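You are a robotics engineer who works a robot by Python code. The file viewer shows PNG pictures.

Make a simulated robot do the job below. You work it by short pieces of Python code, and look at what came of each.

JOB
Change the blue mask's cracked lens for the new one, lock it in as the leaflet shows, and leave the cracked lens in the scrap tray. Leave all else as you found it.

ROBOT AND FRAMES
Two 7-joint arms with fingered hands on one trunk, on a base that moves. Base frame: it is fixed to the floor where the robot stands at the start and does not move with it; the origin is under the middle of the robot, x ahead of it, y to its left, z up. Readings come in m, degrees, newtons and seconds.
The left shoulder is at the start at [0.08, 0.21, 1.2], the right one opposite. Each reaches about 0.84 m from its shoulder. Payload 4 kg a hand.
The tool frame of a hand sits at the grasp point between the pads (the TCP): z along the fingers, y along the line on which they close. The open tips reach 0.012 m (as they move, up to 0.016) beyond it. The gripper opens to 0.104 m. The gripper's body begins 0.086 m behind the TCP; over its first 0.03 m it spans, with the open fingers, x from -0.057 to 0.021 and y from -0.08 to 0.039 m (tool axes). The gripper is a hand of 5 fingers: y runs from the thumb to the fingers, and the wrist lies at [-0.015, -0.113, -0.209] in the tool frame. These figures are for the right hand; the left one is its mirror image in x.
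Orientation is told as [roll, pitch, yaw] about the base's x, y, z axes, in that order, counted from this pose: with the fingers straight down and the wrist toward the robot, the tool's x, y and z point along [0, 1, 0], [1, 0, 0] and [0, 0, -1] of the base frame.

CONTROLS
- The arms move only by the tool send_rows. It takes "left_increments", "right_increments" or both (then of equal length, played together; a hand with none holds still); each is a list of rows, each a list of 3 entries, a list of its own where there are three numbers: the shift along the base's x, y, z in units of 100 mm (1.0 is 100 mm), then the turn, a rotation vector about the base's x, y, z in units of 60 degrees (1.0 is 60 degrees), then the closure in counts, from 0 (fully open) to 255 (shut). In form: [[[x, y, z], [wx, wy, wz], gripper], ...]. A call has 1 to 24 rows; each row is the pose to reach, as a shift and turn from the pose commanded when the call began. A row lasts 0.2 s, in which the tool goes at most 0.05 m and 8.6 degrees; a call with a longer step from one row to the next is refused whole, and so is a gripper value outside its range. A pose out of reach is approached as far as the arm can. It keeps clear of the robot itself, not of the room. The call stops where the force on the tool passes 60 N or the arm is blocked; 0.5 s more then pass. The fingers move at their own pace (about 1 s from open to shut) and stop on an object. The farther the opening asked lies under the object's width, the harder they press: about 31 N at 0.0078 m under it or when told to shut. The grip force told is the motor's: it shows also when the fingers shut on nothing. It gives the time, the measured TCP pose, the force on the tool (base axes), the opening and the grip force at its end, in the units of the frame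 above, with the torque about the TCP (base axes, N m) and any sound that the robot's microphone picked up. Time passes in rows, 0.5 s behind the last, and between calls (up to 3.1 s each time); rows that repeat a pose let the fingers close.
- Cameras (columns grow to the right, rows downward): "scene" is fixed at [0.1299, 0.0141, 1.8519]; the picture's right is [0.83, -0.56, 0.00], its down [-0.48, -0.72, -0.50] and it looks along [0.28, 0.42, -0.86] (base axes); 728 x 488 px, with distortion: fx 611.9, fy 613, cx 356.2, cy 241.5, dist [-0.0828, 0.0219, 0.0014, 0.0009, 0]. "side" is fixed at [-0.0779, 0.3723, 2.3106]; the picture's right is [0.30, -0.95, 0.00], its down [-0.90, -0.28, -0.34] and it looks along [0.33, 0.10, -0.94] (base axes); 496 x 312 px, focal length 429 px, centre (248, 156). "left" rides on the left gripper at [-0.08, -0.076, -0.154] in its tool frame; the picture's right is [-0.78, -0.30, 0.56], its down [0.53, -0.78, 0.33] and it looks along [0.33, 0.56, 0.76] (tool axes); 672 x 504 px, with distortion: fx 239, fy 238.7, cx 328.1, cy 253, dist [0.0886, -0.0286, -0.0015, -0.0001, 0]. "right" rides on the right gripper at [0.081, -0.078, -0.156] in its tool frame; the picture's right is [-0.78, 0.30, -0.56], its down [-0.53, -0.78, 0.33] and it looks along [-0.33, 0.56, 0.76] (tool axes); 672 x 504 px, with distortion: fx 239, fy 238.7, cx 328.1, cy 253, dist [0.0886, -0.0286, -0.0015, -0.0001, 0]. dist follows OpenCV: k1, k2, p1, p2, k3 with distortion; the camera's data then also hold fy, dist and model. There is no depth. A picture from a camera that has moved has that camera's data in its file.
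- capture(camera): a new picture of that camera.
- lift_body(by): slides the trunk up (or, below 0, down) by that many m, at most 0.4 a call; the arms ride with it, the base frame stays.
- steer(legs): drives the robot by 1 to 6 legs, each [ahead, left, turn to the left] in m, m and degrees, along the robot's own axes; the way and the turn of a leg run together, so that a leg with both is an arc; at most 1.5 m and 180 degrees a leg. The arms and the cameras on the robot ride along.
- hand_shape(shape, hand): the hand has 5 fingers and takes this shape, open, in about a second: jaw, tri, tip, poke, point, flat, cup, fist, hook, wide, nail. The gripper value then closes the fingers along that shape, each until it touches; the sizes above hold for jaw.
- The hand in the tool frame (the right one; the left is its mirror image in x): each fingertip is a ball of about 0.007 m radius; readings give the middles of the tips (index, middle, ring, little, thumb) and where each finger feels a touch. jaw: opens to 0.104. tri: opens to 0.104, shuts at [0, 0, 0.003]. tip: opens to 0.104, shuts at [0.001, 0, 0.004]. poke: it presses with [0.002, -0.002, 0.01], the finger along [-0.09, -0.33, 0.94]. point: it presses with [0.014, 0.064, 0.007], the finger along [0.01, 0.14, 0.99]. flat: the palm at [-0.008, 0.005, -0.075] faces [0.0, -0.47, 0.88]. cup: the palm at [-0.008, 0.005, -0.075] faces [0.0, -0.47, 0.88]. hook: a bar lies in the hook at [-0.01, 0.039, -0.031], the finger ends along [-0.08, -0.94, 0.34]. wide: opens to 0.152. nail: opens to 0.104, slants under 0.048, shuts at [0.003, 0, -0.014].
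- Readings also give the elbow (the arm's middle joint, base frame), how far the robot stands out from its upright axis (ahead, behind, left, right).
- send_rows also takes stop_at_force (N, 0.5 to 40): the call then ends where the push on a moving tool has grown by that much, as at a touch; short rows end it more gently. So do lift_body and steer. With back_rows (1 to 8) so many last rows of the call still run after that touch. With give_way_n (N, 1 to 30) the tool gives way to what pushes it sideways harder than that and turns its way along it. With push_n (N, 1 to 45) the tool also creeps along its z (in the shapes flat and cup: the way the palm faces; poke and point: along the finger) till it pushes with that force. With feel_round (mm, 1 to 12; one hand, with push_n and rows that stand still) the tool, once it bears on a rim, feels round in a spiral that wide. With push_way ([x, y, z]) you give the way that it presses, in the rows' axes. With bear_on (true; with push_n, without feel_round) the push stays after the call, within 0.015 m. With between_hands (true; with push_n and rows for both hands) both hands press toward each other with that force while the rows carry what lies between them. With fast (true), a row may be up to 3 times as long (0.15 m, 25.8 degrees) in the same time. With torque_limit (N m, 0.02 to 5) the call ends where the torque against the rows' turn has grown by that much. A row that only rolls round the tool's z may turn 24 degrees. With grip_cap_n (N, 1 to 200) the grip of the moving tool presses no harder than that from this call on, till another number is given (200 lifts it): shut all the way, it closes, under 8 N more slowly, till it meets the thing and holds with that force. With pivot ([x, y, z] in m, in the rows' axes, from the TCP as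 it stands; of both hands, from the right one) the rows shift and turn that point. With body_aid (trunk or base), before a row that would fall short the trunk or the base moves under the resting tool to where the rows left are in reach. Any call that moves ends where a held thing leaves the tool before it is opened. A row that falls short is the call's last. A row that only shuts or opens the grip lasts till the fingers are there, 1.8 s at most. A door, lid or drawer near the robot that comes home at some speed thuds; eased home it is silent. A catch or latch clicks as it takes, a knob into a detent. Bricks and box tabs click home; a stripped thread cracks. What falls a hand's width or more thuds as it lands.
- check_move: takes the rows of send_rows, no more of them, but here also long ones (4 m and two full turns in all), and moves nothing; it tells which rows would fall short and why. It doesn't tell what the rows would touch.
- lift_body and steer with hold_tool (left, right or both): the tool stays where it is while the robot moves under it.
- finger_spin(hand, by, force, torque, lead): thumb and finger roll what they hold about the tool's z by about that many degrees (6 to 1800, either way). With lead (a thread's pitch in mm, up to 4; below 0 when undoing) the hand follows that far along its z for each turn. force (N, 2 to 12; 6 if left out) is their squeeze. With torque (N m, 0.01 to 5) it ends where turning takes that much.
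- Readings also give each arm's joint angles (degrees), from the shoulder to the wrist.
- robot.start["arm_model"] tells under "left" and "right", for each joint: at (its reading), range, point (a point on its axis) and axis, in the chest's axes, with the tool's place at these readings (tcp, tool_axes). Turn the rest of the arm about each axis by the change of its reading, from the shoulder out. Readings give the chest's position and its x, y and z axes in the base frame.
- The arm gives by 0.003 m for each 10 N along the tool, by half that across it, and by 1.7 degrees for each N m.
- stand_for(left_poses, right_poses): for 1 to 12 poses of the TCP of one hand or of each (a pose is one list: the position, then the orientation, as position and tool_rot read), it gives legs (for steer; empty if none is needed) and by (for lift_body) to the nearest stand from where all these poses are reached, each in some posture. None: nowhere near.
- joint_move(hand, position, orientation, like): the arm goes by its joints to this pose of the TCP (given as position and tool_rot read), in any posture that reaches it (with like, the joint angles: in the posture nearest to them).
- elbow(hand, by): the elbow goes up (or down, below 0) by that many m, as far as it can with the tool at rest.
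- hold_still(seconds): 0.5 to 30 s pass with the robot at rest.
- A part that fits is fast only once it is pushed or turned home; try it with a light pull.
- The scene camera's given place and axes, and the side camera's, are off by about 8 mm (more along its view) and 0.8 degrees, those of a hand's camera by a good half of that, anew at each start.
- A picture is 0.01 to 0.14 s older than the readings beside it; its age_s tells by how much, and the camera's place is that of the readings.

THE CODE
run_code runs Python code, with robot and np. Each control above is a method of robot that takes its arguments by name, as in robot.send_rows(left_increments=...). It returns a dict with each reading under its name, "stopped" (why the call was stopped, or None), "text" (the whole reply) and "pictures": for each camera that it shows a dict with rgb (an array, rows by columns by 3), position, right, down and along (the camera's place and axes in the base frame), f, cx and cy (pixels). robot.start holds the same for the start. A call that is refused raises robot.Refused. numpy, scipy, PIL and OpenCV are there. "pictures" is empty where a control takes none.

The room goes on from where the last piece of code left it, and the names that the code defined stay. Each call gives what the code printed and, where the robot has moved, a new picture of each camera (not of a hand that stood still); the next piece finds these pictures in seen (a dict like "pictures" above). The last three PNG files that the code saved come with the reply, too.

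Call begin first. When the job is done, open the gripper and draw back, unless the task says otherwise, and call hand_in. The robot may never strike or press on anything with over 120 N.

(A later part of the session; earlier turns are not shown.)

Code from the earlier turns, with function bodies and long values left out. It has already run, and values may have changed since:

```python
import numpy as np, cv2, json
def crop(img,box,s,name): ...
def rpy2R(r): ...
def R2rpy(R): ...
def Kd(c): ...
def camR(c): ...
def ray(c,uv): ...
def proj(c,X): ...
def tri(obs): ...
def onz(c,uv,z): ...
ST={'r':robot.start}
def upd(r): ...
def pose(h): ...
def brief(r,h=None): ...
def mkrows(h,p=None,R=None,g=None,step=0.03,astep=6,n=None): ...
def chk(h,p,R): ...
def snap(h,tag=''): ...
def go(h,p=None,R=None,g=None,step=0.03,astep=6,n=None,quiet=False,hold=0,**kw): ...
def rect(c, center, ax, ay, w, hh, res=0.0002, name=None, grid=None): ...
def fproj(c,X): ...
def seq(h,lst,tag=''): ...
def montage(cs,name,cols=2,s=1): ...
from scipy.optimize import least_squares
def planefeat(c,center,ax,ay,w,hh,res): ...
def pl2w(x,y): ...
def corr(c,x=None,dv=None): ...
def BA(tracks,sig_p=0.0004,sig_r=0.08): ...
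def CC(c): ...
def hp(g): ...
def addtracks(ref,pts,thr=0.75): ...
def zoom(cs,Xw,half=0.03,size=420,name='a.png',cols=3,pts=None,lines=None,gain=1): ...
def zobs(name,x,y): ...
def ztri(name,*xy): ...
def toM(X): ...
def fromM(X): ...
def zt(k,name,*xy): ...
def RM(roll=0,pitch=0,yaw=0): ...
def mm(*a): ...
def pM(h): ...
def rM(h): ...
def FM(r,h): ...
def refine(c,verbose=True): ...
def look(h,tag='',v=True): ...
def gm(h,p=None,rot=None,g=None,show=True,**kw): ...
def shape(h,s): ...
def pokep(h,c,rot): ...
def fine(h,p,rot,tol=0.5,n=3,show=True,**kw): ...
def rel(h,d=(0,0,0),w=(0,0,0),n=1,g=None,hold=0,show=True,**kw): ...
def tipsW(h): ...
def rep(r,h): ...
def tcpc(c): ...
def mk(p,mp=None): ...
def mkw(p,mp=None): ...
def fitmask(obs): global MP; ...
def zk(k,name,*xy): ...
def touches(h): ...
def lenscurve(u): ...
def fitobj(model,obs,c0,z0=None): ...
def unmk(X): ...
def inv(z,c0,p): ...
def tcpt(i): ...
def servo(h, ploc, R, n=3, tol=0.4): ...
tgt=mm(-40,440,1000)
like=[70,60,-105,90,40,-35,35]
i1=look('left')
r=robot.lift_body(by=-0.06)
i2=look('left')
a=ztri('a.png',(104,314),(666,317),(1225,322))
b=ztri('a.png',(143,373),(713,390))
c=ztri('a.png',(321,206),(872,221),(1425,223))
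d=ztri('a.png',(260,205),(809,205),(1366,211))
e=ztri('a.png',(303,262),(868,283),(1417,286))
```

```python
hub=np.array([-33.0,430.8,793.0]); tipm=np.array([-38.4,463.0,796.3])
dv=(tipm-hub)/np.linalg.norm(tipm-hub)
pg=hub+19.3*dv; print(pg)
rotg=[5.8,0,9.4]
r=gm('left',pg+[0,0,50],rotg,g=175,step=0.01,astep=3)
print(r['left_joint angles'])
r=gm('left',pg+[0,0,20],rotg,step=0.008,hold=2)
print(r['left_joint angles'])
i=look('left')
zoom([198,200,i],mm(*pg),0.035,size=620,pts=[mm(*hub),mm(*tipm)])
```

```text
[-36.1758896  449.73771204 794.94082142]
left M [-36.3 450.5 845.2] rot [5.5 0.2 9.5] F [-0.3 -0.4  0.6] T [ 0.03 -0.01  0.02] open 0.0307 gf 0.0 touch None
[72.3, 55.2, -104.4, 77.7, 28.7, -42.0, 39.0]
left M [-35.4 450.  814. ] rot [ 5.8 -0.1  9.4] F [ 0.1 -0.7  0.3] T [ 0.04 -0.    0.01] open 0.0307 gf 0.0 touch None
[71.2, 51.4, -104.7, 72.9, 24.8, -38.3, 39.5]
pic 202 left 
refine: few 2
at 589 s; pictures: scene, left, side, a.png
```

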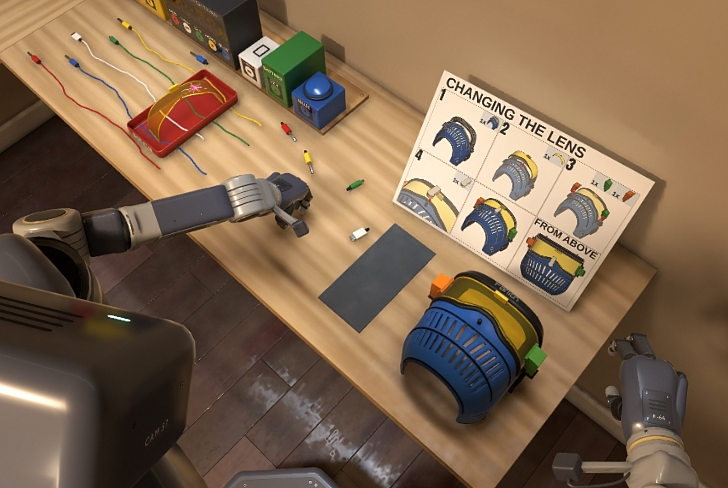

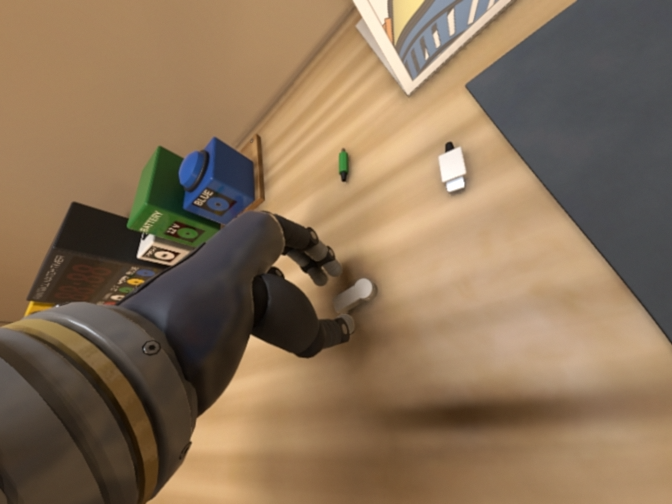

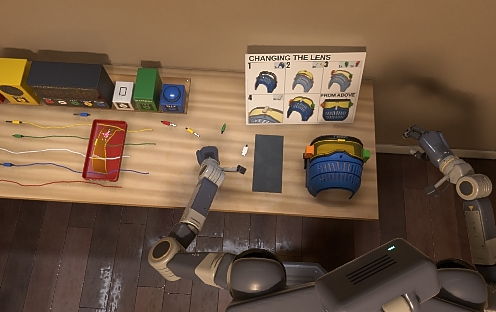

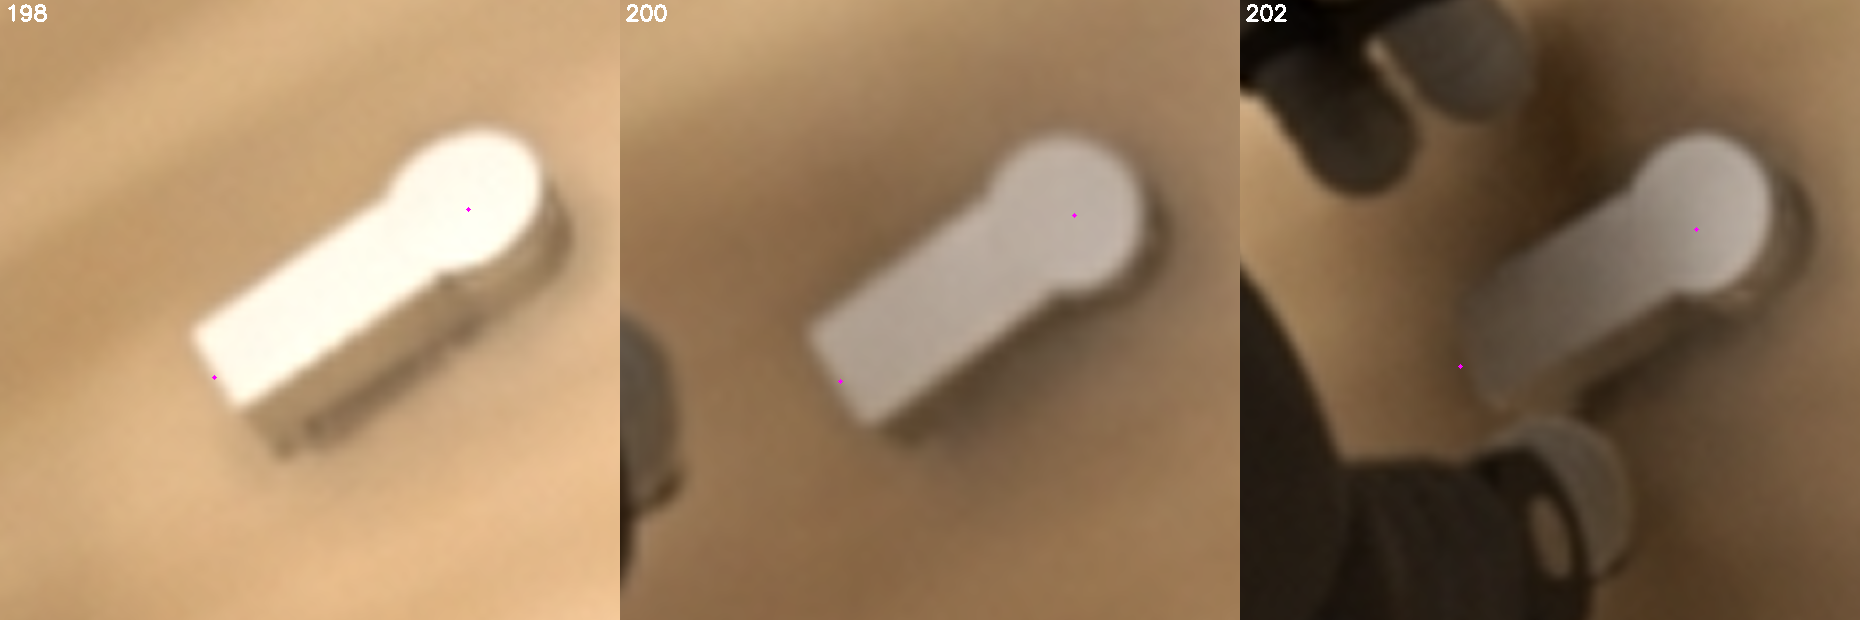

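```python
r=rel('left',[1.0,-1.0,-12],n=4,hold=1)
r=rel('left',[0,0,-11],n=8,hold=2,stop_at_force=2)
j=look('left')
r=rel('left',[0,0,0.6],hold=1)
r=rel('left',[0,0,0],g=255,hold=5,grip_cap_n=10)
print(r['left_fingertips'],r['left_touch'])
k=look('left')
zoom([j,k],mm(*pg),0.035,size=700,cols=2,gain=1.6)
```

```text
left M [-34.8 449.5 803.7] rot [ 5.8 -0.1  9.3] F [-0.3 -0.   0. ] T [-0.    0.03 -0.01] open 0.0307 gf 0.1 touch None
left M [-35.7 447.3 793.8] rot [ 5.7 -0.1  9.4] F [-0.  -0.2  1.1] T [0.   0.02 0.03] open 0.0306 gf 0.0 touch None
  STOPPED stopped in row 9 (left hand): the force on the tool changed by as much as was asked; the commanded pose now li
pic 203 left 
refine: few 1
left M [-35.7 447.4 793.8] rot [ 5.8 -0.1  9.4] F [ 1.2 -0.1  0. ] T [-0.02 -0.01  0.  ] open 0.0314 gf 0.0 touch None
left M [-35.6 447.5 794.5] rot [ 5.8 -0.1  9.4] F [0.2 0.1 0.4] T [-0.02  0.01  0.02] open 0.0084 gf 9.8 touch [1, 1, 0, 0, 1]
[[-0.0086, 0.0099, 0.0035], [0.0071, 0.01, 0.0048], [0.0243, -0.0054, -0.0648], [0.0373, -0.0059, -0.071], [0.0005, -0.0144, 0.0034]] [[-0.009, 0.0048, 0.0035], [0.008, 0.0051, 0.0041], None, None, [-0.0002, -0.0091, 0.0024]]
pic 204 left 
refine: few 1
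at 596 s; pictures: scene, left, side, a.png
```

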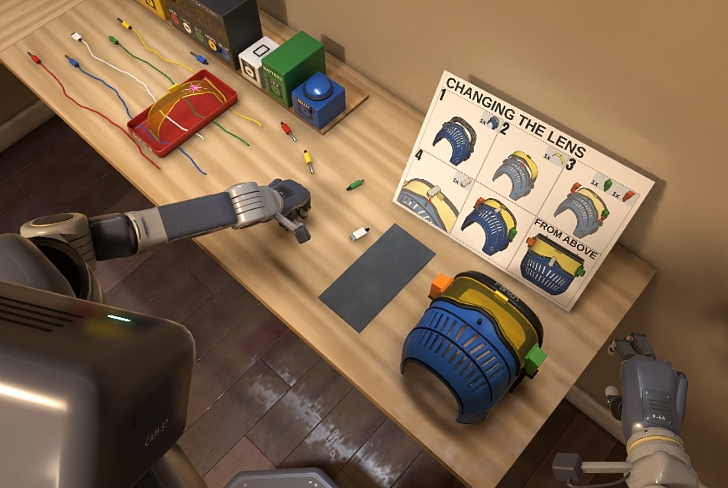

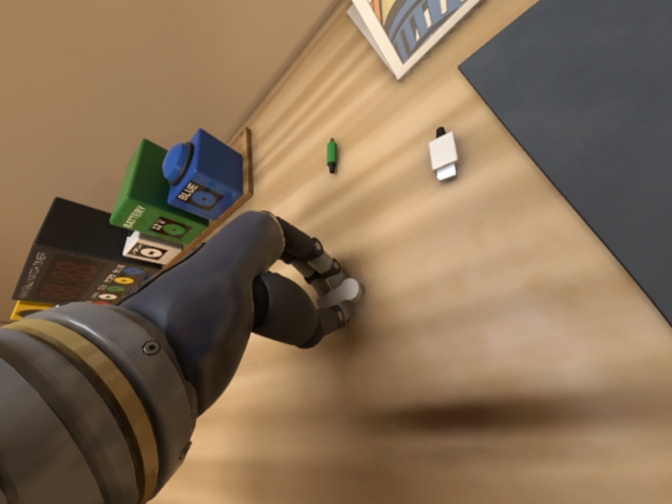

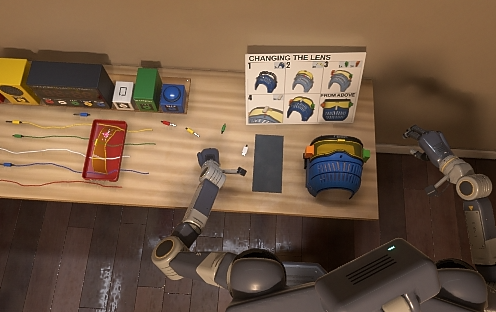

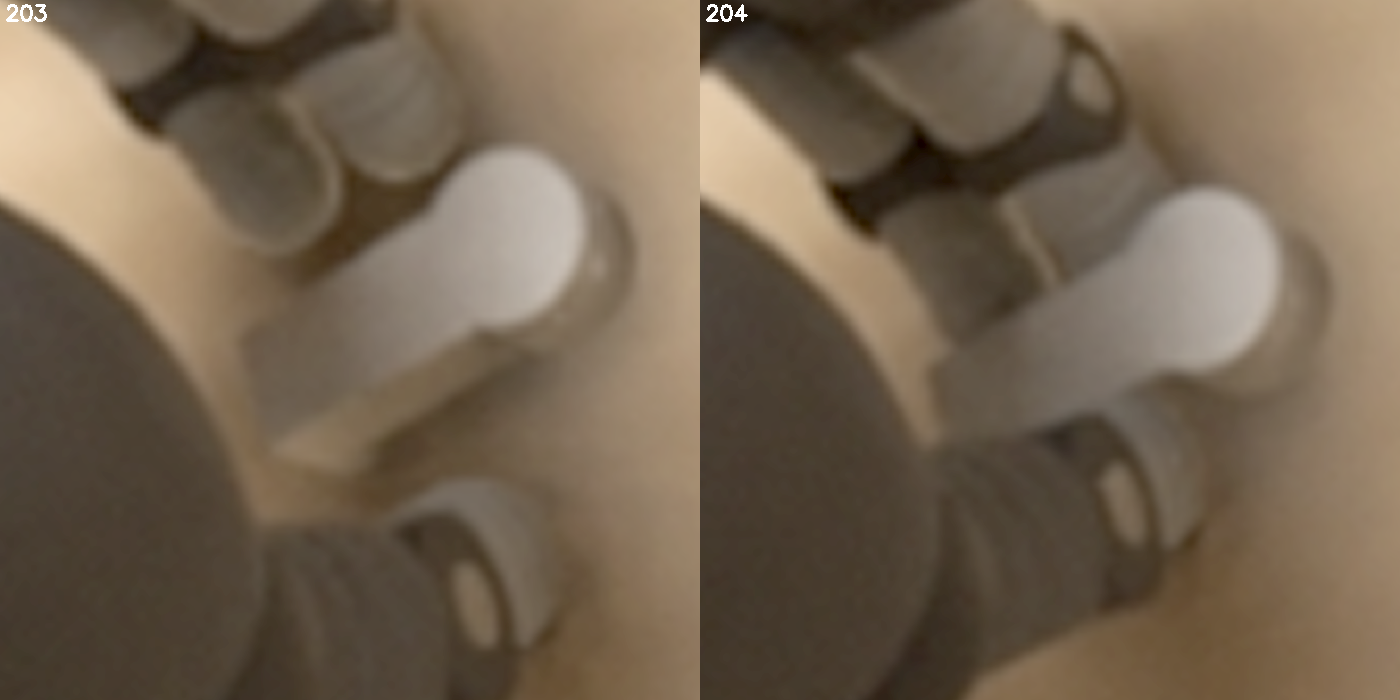

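```python
r=rel('left',[0,0,40],n=8)
r=rel('left',[0,0,60],n=6)
r=robot.lift_body(by=0.06); upd(r); rep(r,'left'); rep(r,'right')
print(r['left_joint angles'], r['trunk travel left (down, up)'])
r=gm('left',[-30,340,1060],[0,0,-10],step=0.015,astep=3)
print(r['left_joint angles'],r['left_elbow'],r['left_touch'])
k2=look('left')
```

```text
left M [-36.2 447.8 833.8] rot [ 5.7 -0.1  9.4] F [0.5 0.7 0.6] T [-0.   -0.01  0.04] open 0.0084 gf 9.8 touch [1, 1, 0, 0, 1]
left M [-36.  446.8 893.1] rot [ 5.8 -0.1  9.4] F [0.3 0.7 1.3] T [ 0.    0.01 -0.03] open 0.0084 gf 10.4 touch [1, 1, 0, 0, 1]
left M [-35.8 445.7 952.5] rot [ 5.8 -0.1  9.4] F [-0.3 -0.8  0.2] T [ 0.05 -0.01 -0.03] open 0.0084 gf 9.6 touch [1, 1, 0, 0, 1]
right M [ -20.7 -187.3 1139.6] rot [ -0.1 -30.3  30. ] F [-0.7 -0.  -0.2] T [-0.01  0.   -0.03] open 0.0391 gf 0.1 touch None
[73.6, 59.5, -102.4, 85.3, 31.7, -48.3, 39.2] [-0.744, 0.096]
left M [ -29.3  341.1 1060.9] rot [ -0.1   0.  -10. ] F [-1.  -0.8 -0.5] T [0.03 0.02 0.05] open 0.0085 gf 10.5 touch [1, 1, 0, 0, 1]
[67.8, 71.2, -94.4, 98.2, 55.5, -54.2, 26.1] [0.0045, 0.6527, 1.2713] [[-0.0087, 0.0048, 0.0043], [0.0084, 0.0048, 0.0036], None, None, [-0.0011, -0.009, 0.0023]]
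pic 205 left 
refine n 79 px before 0.9559995054929457 shift M mm [-0.2 -1.2  0.7] deg [-0.02  0.05  0.08]
at 603 s; pictures: scene, right, left, side
```

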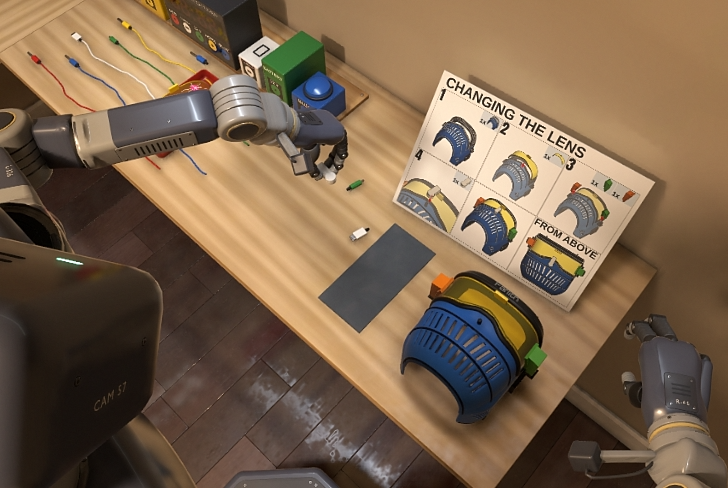

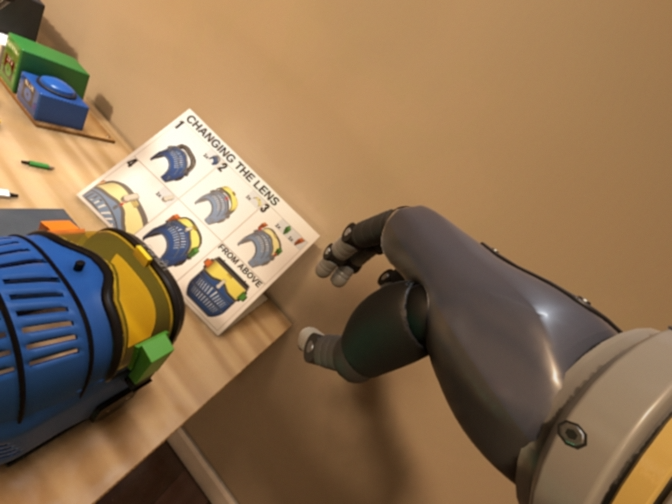

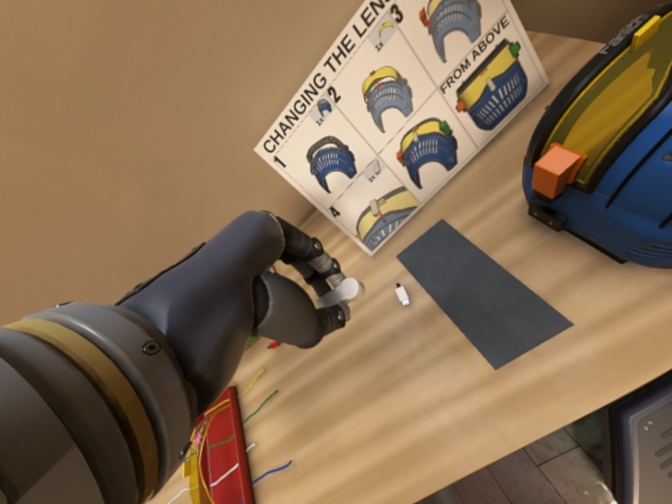

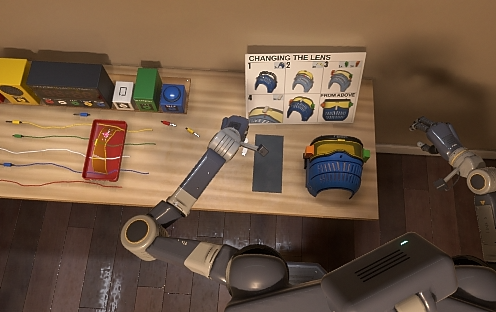

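```python
r=gm('left',[-25,230,1080],[0,0,-50],step=0.015,astep=3)
print(r['left_joint angles'],r['left_elbow'])
r=gm('left',[-20,130,1085],[0,0,-90],step=0.015,astep=3)
print(r['left_joint angles'],r['left_elbow'],r['left_touch'])
r=gm('right',[0,-80,1080],[0,-45,15],step=0.02,astep=4)
print(r['right_joint angles'])
r=gm('right',[20,10,1040],[0,-52,5],step=0.015,astep=3,hold=2)
print(r['right_joint angles'])
L1=look('left'); R1=look('right')
zoom([L1,R1],tcpt(L1)[0],0.04,size=800,cols=2,gain=1.4)
```

```text
left M [ -26.5  230.6 1081.6] rot [  0.1   0.1 -49.8] F [-0.4  0.   0. ] T [-0.01  0.    0.03] open 0.0097 gf 9.8 touch [1, 1, 0, 0, 1]
[53.1, 74.8, -90.9, 89.6, 84.8, -53.1, -16.9] [0.0809, 0.646, 1.2909]
left M [ -20.7  128.2 1084.1] rot [ -0.1  -0.4 -90.2] F [-0.1  0.1 -1. ] T [-0.02 -0.01  0.01] open 0.0093 gf 10.2 touch [1, 1, 0, 0, 1]
[29.8, 74.4, -82.8, 67.6, 104.4, -69.4, -59.6] [0.1811, 0.5833, 1.2855] [[-0.0089, 0.0059, 0.0044], [0.0091, 0.0044, 0.0044], None, None, [0.0001, -0.0092, 0.0024]]
right M [   2.5  -80.5 1080.4] rot [  0.2 -45.2  14.9] F [-0.3  0.6 -0.2] T [-0.02  0.    0.01] open 0.0391 gf 0.1 touch None
[104.0, 9.4, -108.9, 103.9, -148.0, 20.1, 157.4]
right M [   6.9  -63.2 1073.9] rot [ -0.1 -46.3  13.4] F [0.3 0.  0.9] T [ 0.02  0.   -0.03] open 0.0391 gf 0.1 touch None
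   {'right hand out of reach, approached as far as the arm can': 'row 2 (row 2: joint 1, 5, 7 at its end (1 is at the shoulder); short by 0.009 m and 1.0 degrees)'}
[108.1, 7.2, -116.6, 101.9, -162.1, 15.5, 168.4]
pic 206 left 
refine n 13 px before 1.1100751800062558 shift M mm [ 0.3 -1.  -1.3] deg [ 0.07 -0.07  0.06]
pic 207 right 
refine n 85 px before 0.18154232996846012 shift M mm [-0.1  0.3  0.2] deg [-0.03 -0.08  0.05]
at 613 s; pictures: scene, right, left, side, a.png
```

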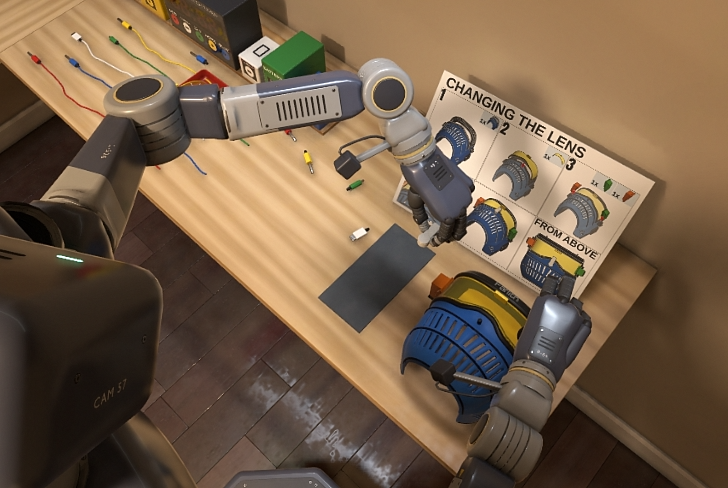

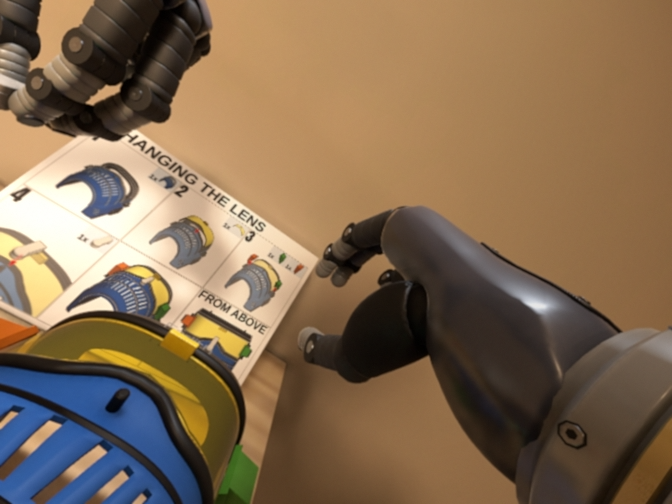

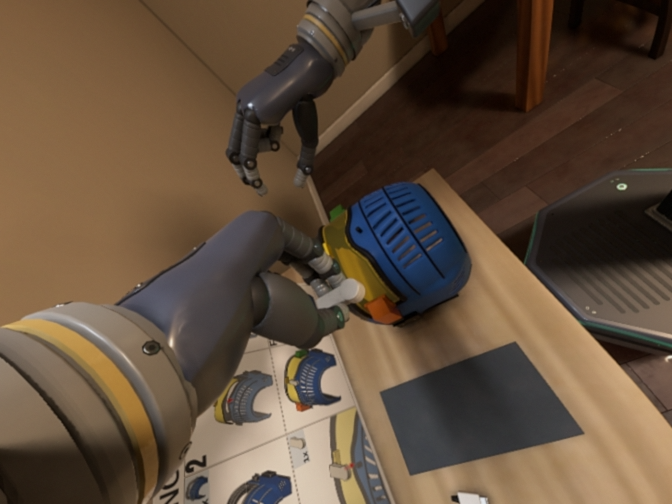

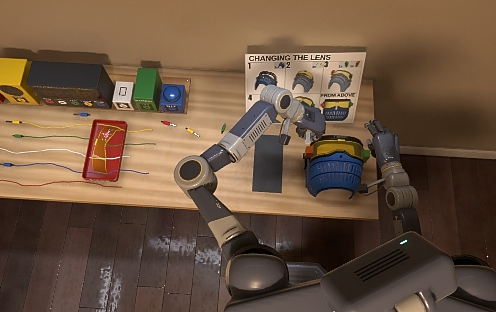

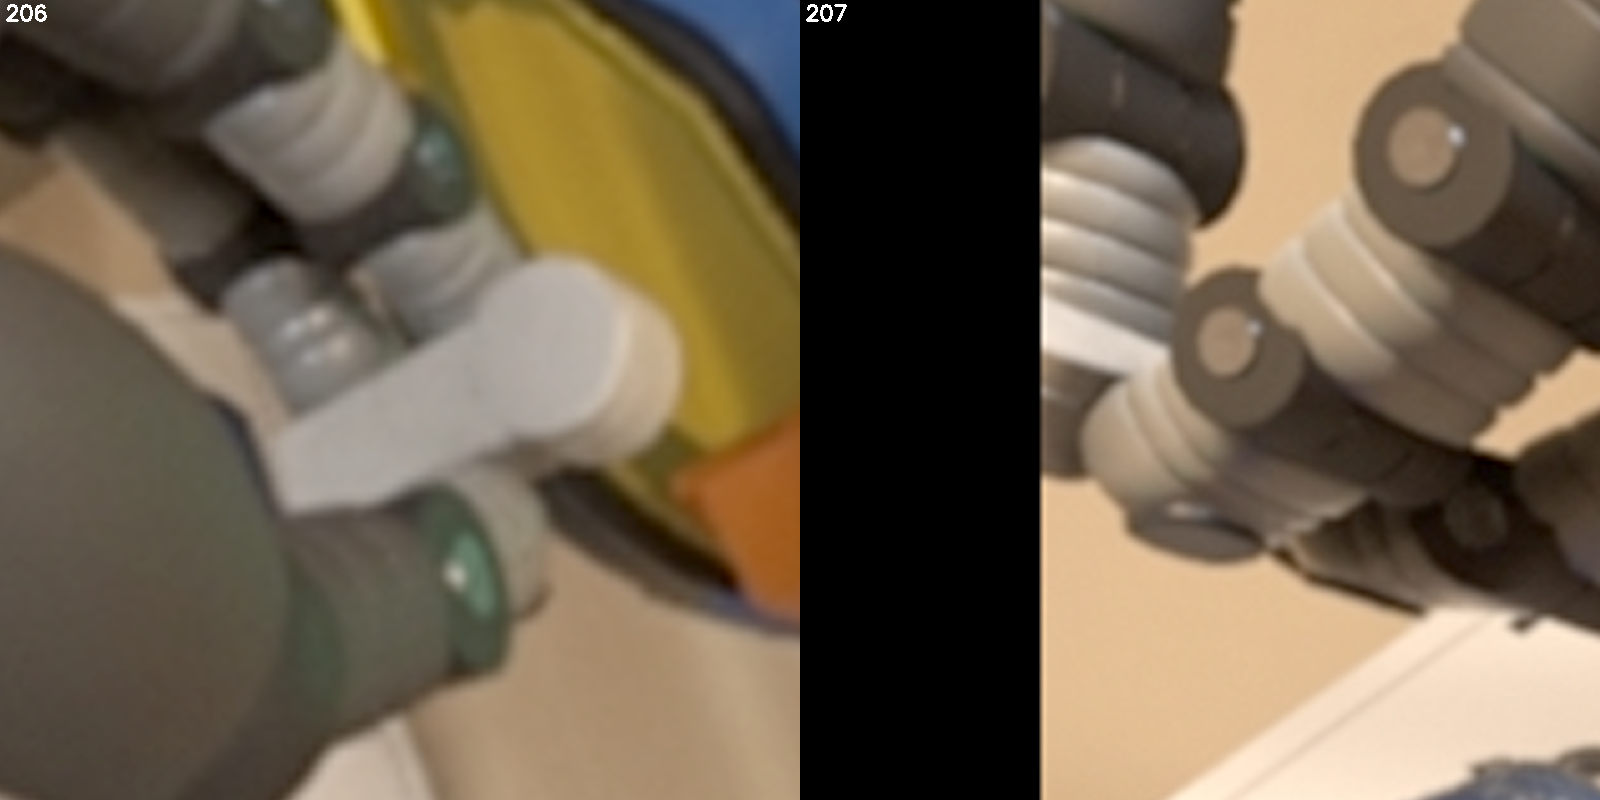

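```python
am=robot.start['arm_model']
print(type(am['right']), am['right'] if len(str(am['right']))<3000 else list(am['right'].keys()))
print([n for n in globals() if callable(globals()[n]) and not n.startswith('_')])
print(ST['r']['chest position'], ST['r']['chest axes'])
```

```text
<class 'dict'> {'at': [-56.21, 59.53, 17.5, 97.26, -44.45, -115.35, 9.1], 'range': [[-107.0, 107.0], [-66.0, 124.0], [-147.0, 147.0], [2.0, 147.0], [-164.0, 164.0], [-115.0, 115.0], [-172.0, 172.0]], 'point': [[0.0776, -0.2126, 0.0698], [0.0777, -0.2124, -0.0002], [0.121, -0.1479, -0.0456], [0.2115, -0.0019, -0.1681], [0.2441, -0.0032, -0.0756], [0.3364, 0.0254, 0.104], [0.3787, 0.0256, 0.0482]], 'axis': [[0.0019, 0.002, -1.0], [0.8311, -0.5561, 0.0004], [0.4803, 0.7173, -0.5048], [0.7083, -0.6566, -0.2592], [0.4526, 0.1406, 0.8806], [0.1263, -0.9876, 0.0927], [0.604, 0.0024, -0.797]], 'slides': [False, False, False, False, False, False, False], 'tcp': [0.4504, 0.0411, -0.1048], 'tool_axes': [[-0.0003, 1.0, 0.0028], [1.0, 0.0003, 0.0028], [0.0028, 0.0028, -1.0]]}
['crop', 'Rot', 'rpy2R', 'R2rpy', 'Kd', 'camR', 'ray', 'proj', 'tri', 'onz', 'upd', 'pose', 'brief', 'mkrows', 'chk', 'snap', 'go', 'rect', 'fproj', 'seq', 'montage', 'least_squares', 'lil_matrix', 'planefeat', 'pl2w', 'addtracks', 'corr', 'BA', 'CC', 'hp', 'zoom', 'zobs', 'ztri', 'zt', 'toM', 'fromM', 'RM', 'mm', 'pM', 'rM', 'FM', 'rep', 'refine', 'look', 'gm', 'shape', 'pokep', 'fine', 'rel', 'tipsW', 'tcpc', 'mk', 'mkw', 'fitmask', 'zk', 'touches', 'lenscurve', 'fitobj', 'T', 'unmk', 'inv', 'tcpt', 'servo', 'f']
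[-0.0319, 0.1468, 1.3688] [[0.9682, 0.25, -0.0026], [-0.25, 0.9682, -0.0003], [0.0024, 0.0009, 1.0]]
at 613 s; pictures: none, as the robot has not moved
```

```python
from scipy.spatial.transform import Rotation as SR
def FKj(h,q,full=False):
    m=am[h]; r=ST['r']; C=np.array(r['chest position']); A=np.array(r['chest axes']).T
    R=np.eye(3); t=np.zeros(3); P=[]
    for k in range(7):
        ax=np.array(m['axis'][k]); ax/=np.linalg.norm(ax); p=np.array(m['point'][k])
        P.append(C+A@(R@p+t))
        Rk=SR.from_rotvec(ax*np.radians(q[k]-m['at'][k])).as_matrix()
        t=R@(p-Rk@p)+t; R=R@Rk
    p=C+A@(R@np.array(m['tcp'])+t); Rt=A@R@np.array(m['tool_axes']).T
    return (p,Rt,P) if full else (p,Rt)
for h in ['left','right']:
    p,Rt=FKj(h,ST['r'][h+'_joint angles']); print(h,p,ST['r'][h+'_position'])
    print(np.round(Rt,2)); 
print(np.round(RM(-0.1,-46.3,13.4),2))
def IKs(h,pw,Rw,n=40,seed=0):
    rng=np.random.default_rng(seed); rg=np.array(am[h]['range']); out=[]
    mid=rg.mean(1); hw=(rg[:,1]-rg[:,0])/2
    for _ in range(n):
        q0=rg[:,0]+(0.1+0.8*rng.random(7))*(rg[:,1]-rg[:,0])
        def f(q):
            p,Rt=FKj(h,q)
            return np.r_[(p-pw)*1000, np.degrees(SR.from_matrix(Rt@Rw.T).as_rotvec())*3, 1.0*((q-mid)/hw)**3]
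        s=least_squares(f,q0,bounds=(rg[:,0]+1,rg[:,1]-1),max_nfev=60)
        if np.linalg.norm(s.fun[:6])<0.7 and not any(np.abs(s.x-o).max()<12 for o in out): out.append(s.x)
    return out
for p_,ro in [((-55,-135,1020),(0,-60,-20)),((-30,-110,1030),(0,-55,0)),((20,10,1030),(0,-52,5))]:
    print(p_,ro)
    for q in IKs('right',mm(*p_),RM(*ro),n=14):
        P=FKj('right',q,True)[2]
        print('  ',np.round(q),'elbow M',np.round(toM(P[3])*1000))
```

```text
left [0.46745164 0.33676977 1.08544137] [0.4679, 0.3388, 1.0846]
[[ 0.97  0.24 -0.  ]
 [ 0.24 -0.97 -0.01]
 [-0.    0.   -1.  ]]
right [0.53977501 0.15610101 1.07408656] [0.5399, 0.1588, 1.0739]
[[-0.46  0.61  0.64]
 [ 0.89  0.32  0.33]
 [-0.    0.72 -0.69]]
[[-0.46  0.61  0.64]
 [ 0.89  0.32  0.33]
 [-0.    0.72 -0.69]]
(-55, -135, 1020) (0, -60, -20)
   [ 16. -16. -27.  89.  50.  39. -55.] elbow M [-572. -129. 1086.]
   [ -50.  -15.   20.   89. -105.  -54.  114.] elbow M [-538. -217. 1084.]
   [  88.  -48.  -43.   89.  123.  -42. -164.] elbow M [-494.   84. 1178.]
   [  70.   33. -133.   89.  -76.  -82.  114.] elbow M [-424. -315. 1123.]
   [-84.  53. 140.  89. -69.  50.  22.] elbow M [-458.  102. 1202.]
   [ 68. -34. -47.  89. 163. -31. 171.] elbow M [-554.   14. 1129.]
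(-30, -110, 1030) (0, -55, 0)
   [  74.   43. -133.   96.  105.   58.  -61.] elbow M [-426. -359. 1159.]
   [ -3. -14.  -2.  96.  27.  12. -27.] elbow M [-565. -154. 1083.]
   [ 19. -15. -18.  96.  -6.  11.   1.] elbow M [-566. -122. 1084.]
   [  67.  -27.  -46.   96.  107.  -25. -128.] elbow M [-543.  -17. 1107.]
   [  73.   44. -133.   96.  -74.  -59.  119.] elbow M [-420. -361. 1162.]
   [ -79.   49.  134.   96. -102.   54.   54.] elbow M [-442.   85. 1181.]
(20, 10, 1030) (0, -52, 5)
   [  2.   1. -28.  85.  84.  21. -83.] elbow M [-483. -156. 1068.]
   [  7.   1. -33.  85. -96. -21.  97.] elbow M [-483. -157. 1068.]
   [ -8.   1. -17.  85. -96. -21.  97.] elbow M [-484. -155. 1068.]
   [-25.   1.   0.  85.  83.  20. -82.] elbow M [-484. -154. 1068.]
   [ 77. -14. -87.  85.  42.   8. -56.] elbow M [-508.  -80. 1078.]
   [  78.   -7.  -95.   85. -110.  -14.  103.] elbow M [-499. -117. 1071.]
   [-50.   1.  25.  85. -98. -20.  98.] elbow M [-486. -151. 1068.]
at 613 s; pictures: none, as the robot has not moved
```

```python
r=gm('right',[0,-85,1085],[0,-44,16],step=0.008,astep=1.5)
r=gm('right',[-21,-190,1140],[0,-30,30],step=0.012,astep=2)
q0=np.array(r['right_joint angles']); print(q0)
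for p_,ro in [((-30,-200,1130),(0,-50,0)),((-30,-200,1130),(0,-40,20))]:
    print(p_,ro)
    for q in IKs('right',mm(*p_),RM(*ro),n=20,seed=1):
        path=np.array([toM(FKj('right',q0+(q-q0)*s)[0])*1000 for s in np.linspace(0,1,21)])
        P=FKj('right',q,True)[2]
        print('  ',np.round(q),'elbow',np.round(toM(P[3])*1000),'min',np.round(path.min(0)),'max',np.round(path.max(0)))
```

```text
right M [  -0.8  -83.7 1082.4] rot [  0.2 -44.3  15.7] F [-0.1 -0.2  0.3] T [0.03 0.01 0.04] open 0.0391 gf 0.1 touch None
right M [ -22.1 -191.2 1140. ] rot [ -0.5 -30.1  30.1] F [ 0.4 -0.8  0.5] T [-0.03  0.02  0.  ] open 0.0391 gf 0.1 touch None
[  81.7   40.9  -71.9  103.9 -107.5   51.5  149. ]
(-30, -200, 1130) (0, -50, 0)
   [  85.   66. -124.  115.  -52.  -45.  111.] elbow [-463. -426. 1254.] min [ -30. -200. 1130.] max [  -5. -111. 1206.]
   [  53.  -10.  -31.  115. -132.   30.  130.] elbow [-521.  -99. 1076.] min [ -30. -200. 1130.] max [  10. -168. 1191.]
   [-67.  41. 117. 115.  49. -59. -85.] elbow [-410.   46. 1147.] min [ -54. -417. 1130.] max [  21. -158. 1591.]
   [-24. -11.  37. 115.  36. -21. -28.] elbow [-542. -167. 1076.] min [ -30. -223. 1130.] max [  12. -105. 1406.]
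   [ -7.  -9.  22. 115.  40. -24. -35.] elbow [-538. -148. 1075.] min [ -30. -241. 1130.] max [  13. -115. 1401.]
   [ -51.   63.  123.  115.   40.  -77. -104.] elbow [-314.   74. 1241.] min [-131. -525. 1130.] max [  24. -187. 1647.]
   [  8.  -8.   9. 115.  43. -25. -39.] elbow [-534. -136. 1074.] min [ -30. -253. 1130.] max [  12. -122. 1393.]
   [-52. -19.  58. 115.  15. -17.   1.] elbow [-550. -222. 1087.] min [ -30. -200. 1130.] max [   5.  -81. 1388.]
(-30, -200, 1130) (0, -40, 20)
   [  91.   69. -110.  109.   -2.   -5.   65.] elbow [-495. -430. 1265.] min [ -30. -200. 1130.] max [ -19. -126. 1215.]
   [   6.    8.   28.  109. -124.   66.  127.] elbow [-447. -140. 1068.] min [ -30. -200. 1130.] max [  16. -164. 1236.]
   [-81. -30.  94. 109.  67. -38. -35.] elbow [-512. -291. 1107.] min [ -34. -223. 1082.] max [  22.  -98. 1391.]
   [  26.    7.    5.  109. -122.   63.  128.] elbow [-455. -153. 1068.] min [ -30. -200. 1130.] max [   8. -171. 1211.]
   [ 36.   7.  -6. 109.  58. -62. -51.] elbow [-459. -159. 1068.] min [ -30. -360. 1130.] max [  26. -166. 1386.]
   [ -32.   62.  106.  109.   18. -101.  -97.] elbow [-256.   10. 1230.] min [-132. -569. 1130.] max [  33. -193. 1621.]
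   [  93.   65. -108.  109. -147.    6. -152.] elbow [-501. -422. 1247.] min [ -30. -258. 1130.] max [  30. -186. 1209.]
   [  90.   71. -112.  109.  -29.   -6.   95.] elbow [-489. -435. 1279.] min [ -30. -200. 1130.] max [ -21. -133. 1191.]
   [ -9. 100. 136. 109. 156.  98.  37.] elbow [-185.  -89. 1435.] min [-587. -461. 1080.] max [ -19. -148. 1617.]
   [ -8.   9.  44. 109.  55. -68. -55.] elbow [-439. -129. 1070.] min [ -30. -368. 1130.] max [  32. -162. 1440.]
   [  4.   8.  29. 109.  56. -66. -54.] elbow [-446. -139. 1069.] min [ -30. -364. 1130.] max [  31. -162. 1425.]
at 618 s; pictures: scene, right, side
```

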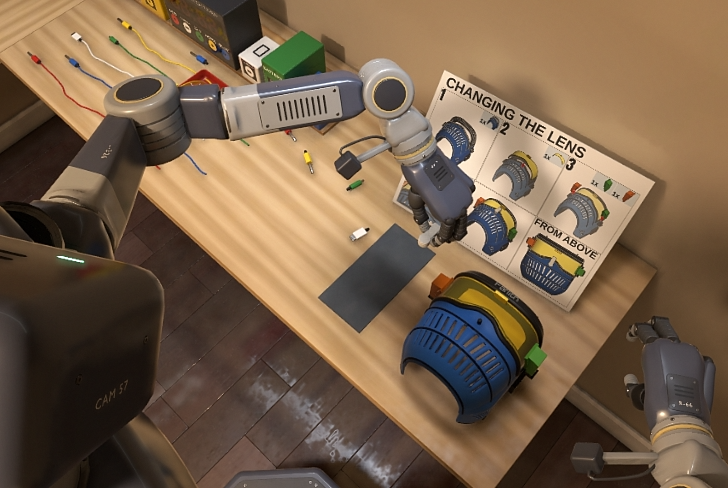

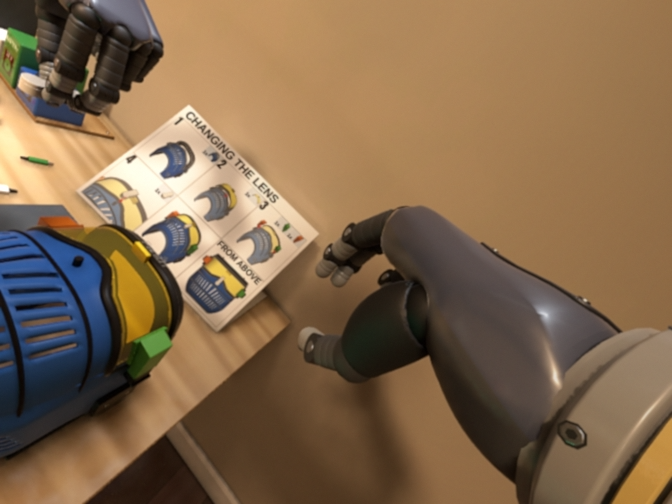

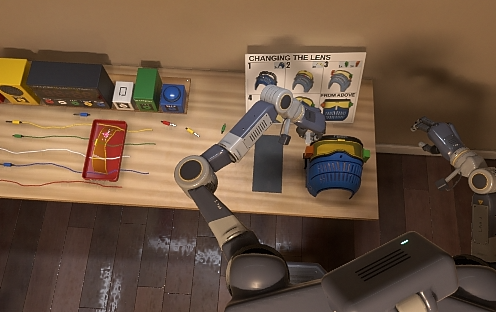

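```python
r=robot.joint_move(hand='right',position=[float(x) for x in mm(-30,-200,1130)],orientation=[0,-50,14.04],like=[85,66,-124,115,-52,-45,111]); upd(r); rep(r,'right')
print(r['right_joint angles'])
r=gm('right',[-30,-130,1080],[0,-55,0],step=0.012,astep=2); print(r['right_joint angles'])
r=gm('right',[-30,-115,1040],[0,-58,0],step=0.008,astep=2,hold=2); print(r['right_joint angles'])
r=gm('left',[-20,60,1065],[0,0,-90],step=0.01,astep=2,hold=2); print(r['left_joint angles'])
L1=look('left'); R1=look('right')
zoom([L1,R1],tcpt(L1)[0],0.04,size=800,cols=2,gain=1.4)
```

```text
right M [ -30.7 -200.5 1128.7] rot [  0.1 -50.   -0.3] F [ 0.2 -0.1  0.1] T [ 0.02 -0.01  0.02] open 0.0391 gf 0.1 touch None
[87.9, 62.7, -123.5, 114.6, -52.4, -42.1, 109.1]
right M [ -29.1 -128.  1082.5] rot [ -0.1 -55.    0.2] F [-0.7 -0.1  0.1] T [-0.02  0.    0.  ] open 0.0391 gf 0.1 touch None
[81.7, 46.6, -129.7, 105.5, -70.3, -50.9, 111.5]
right M [ -30.7 -115.5 1038.9] rot [ -0.1 -58.    0.4] F [ 0.1  0.2 -0.5] T [ 0.04 -0.01  0.03] open 0.0391 gf 0.1 touch None
[78.7, 41.6, -133.2, 94.9, -82.2, -55.9, 122.2]
left M [ -19.6   60.4 1064.4] rot [  0.1   0.  -90.1] F [ 0.1  0.  -0.2] T [0.03 0.03 0.  ] open 0.0085 gf 9.9 touch [1, 1, 0, 0, 1]
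[19.9, 73.3, -83.9, 64.2, 101.5, -63.8, -54.4]
pic 208 left 
refine n 24 px before 0.5983483802068097 shift M mm [ 0.9 -0.5  0.1] deg [ 0.05  0.05 -0.02]
pic 209 right 
refine n 49 px before 0.38218800727455554 shift M mm [-1.7  0.3 -0.2] deg [-0.07 -0.06  0.11]
at 627 s; pictures: scene, right, left, side, a.png
```

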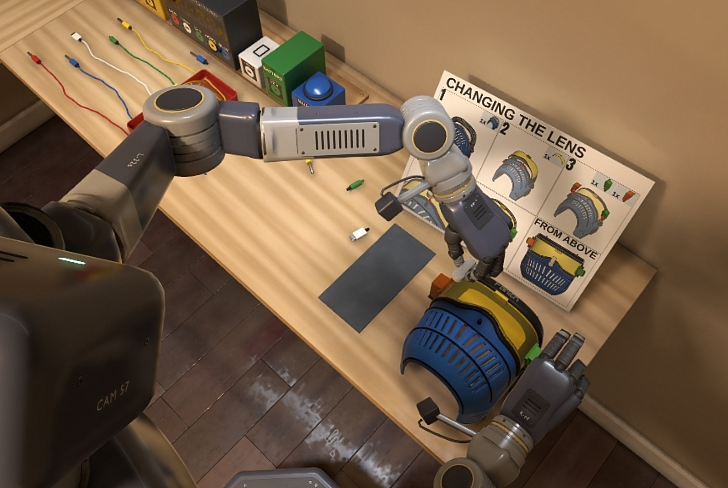

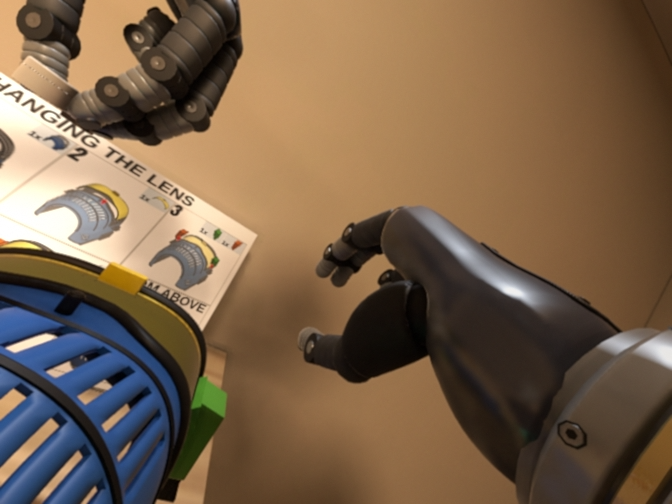

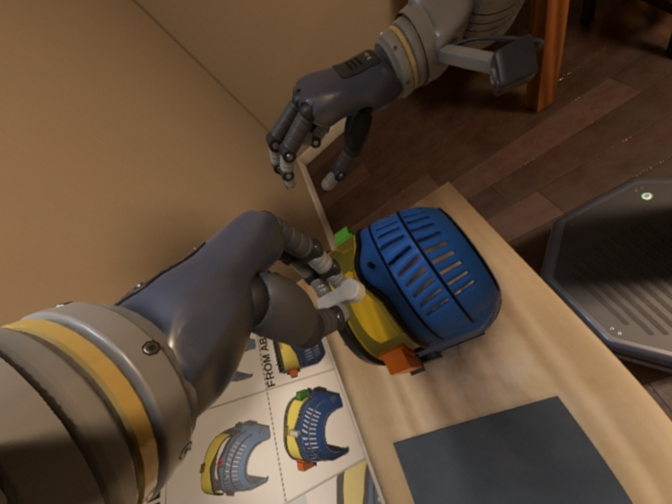

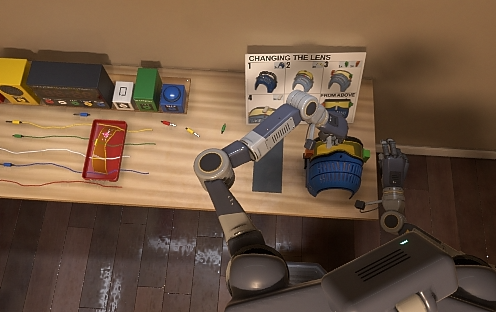

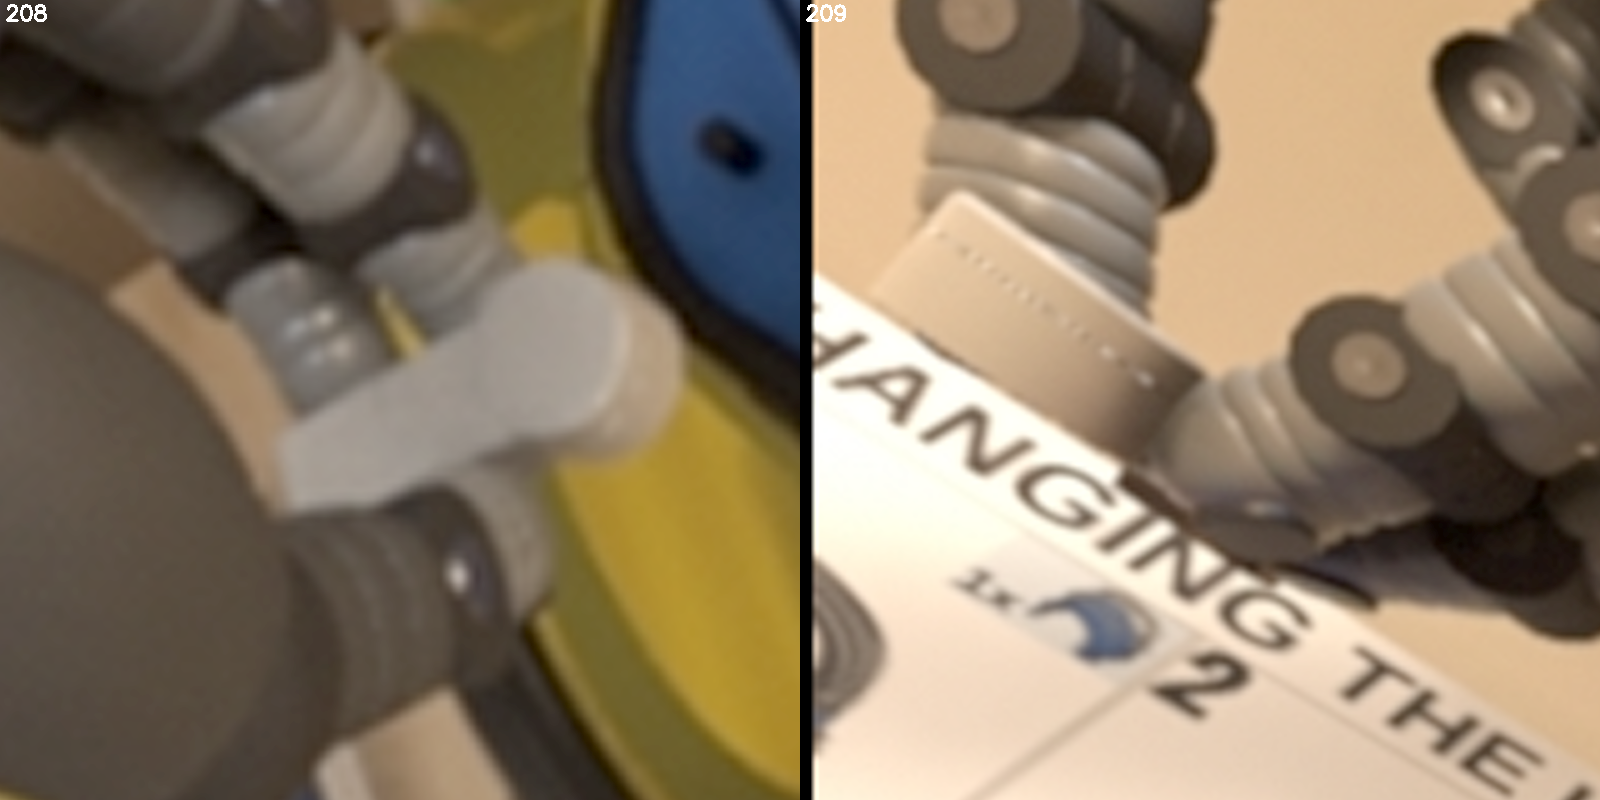

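```python
obsL=[(L1,R1)]
for p_,ro in [((-30,20,1095),(0,0,-90)),((-40,25,1060),(0,0,-70)),((-22,8,1025),(0,0,-90))]:
    r=gm('left',p_,ro,step=0.008,astep=2,hold=2)
    obsL.append((look('left',v=False),look('right',v=False)))
print(obsL)
ims=[]
for n,(a_,b_) in enumerate(obsL[1:]):
    zoom([b_],tcpt(a_)[0]+tcpt(a_)[1]@np.array([-0.008,0,0.004]),0.03,size=640,cols=1,gain=1.2,name='z%d.png'%n)
from PIL import Image
W=Image.new('RGB',(1920,640))
for n in range(3): W.paste(Image.open('z%d.png'%n),(640*n,0))
W.save('a2.png')
import os
for n in range(3): os.remove('z%d.png'%n)
```

```text
left M [ -30.8   19.7 1096.2] rot [  0.2   0.1 -89.5] F [-0.3 -0.3  0.1] T [0. 0. 0.] open 0.0089 gf 9.6 touch [1, 1, 0, 0, 1]
pic 210 left 
pic 211 right 
left M [ -40.1   25.4 1059.6] rot [ -0.3   0.  -70.2] F [ 0.3  0.  -0. ] T [ 0.02  0.   -0.01] open 0.0085 gf 10.1 touch [1, 1, 0, 0, 1]
pic 212 left 
pic 213 right 
left M [ -21.7    7.7 1023.8] rot [ -0.2  -0.1 -89.9] F [-0.5 -0.1 -0.4] T [ 0.02 -0.01  0.02] open 0.0085 gf 10.4 touch [1, 1, 0, 0, 1]
pic 214 left 
pic 215 right 
[(208, 209), (210, 211), (212, 213), (214, 215)]
at 634 s; pictures: scene, left, side, a2.png
```

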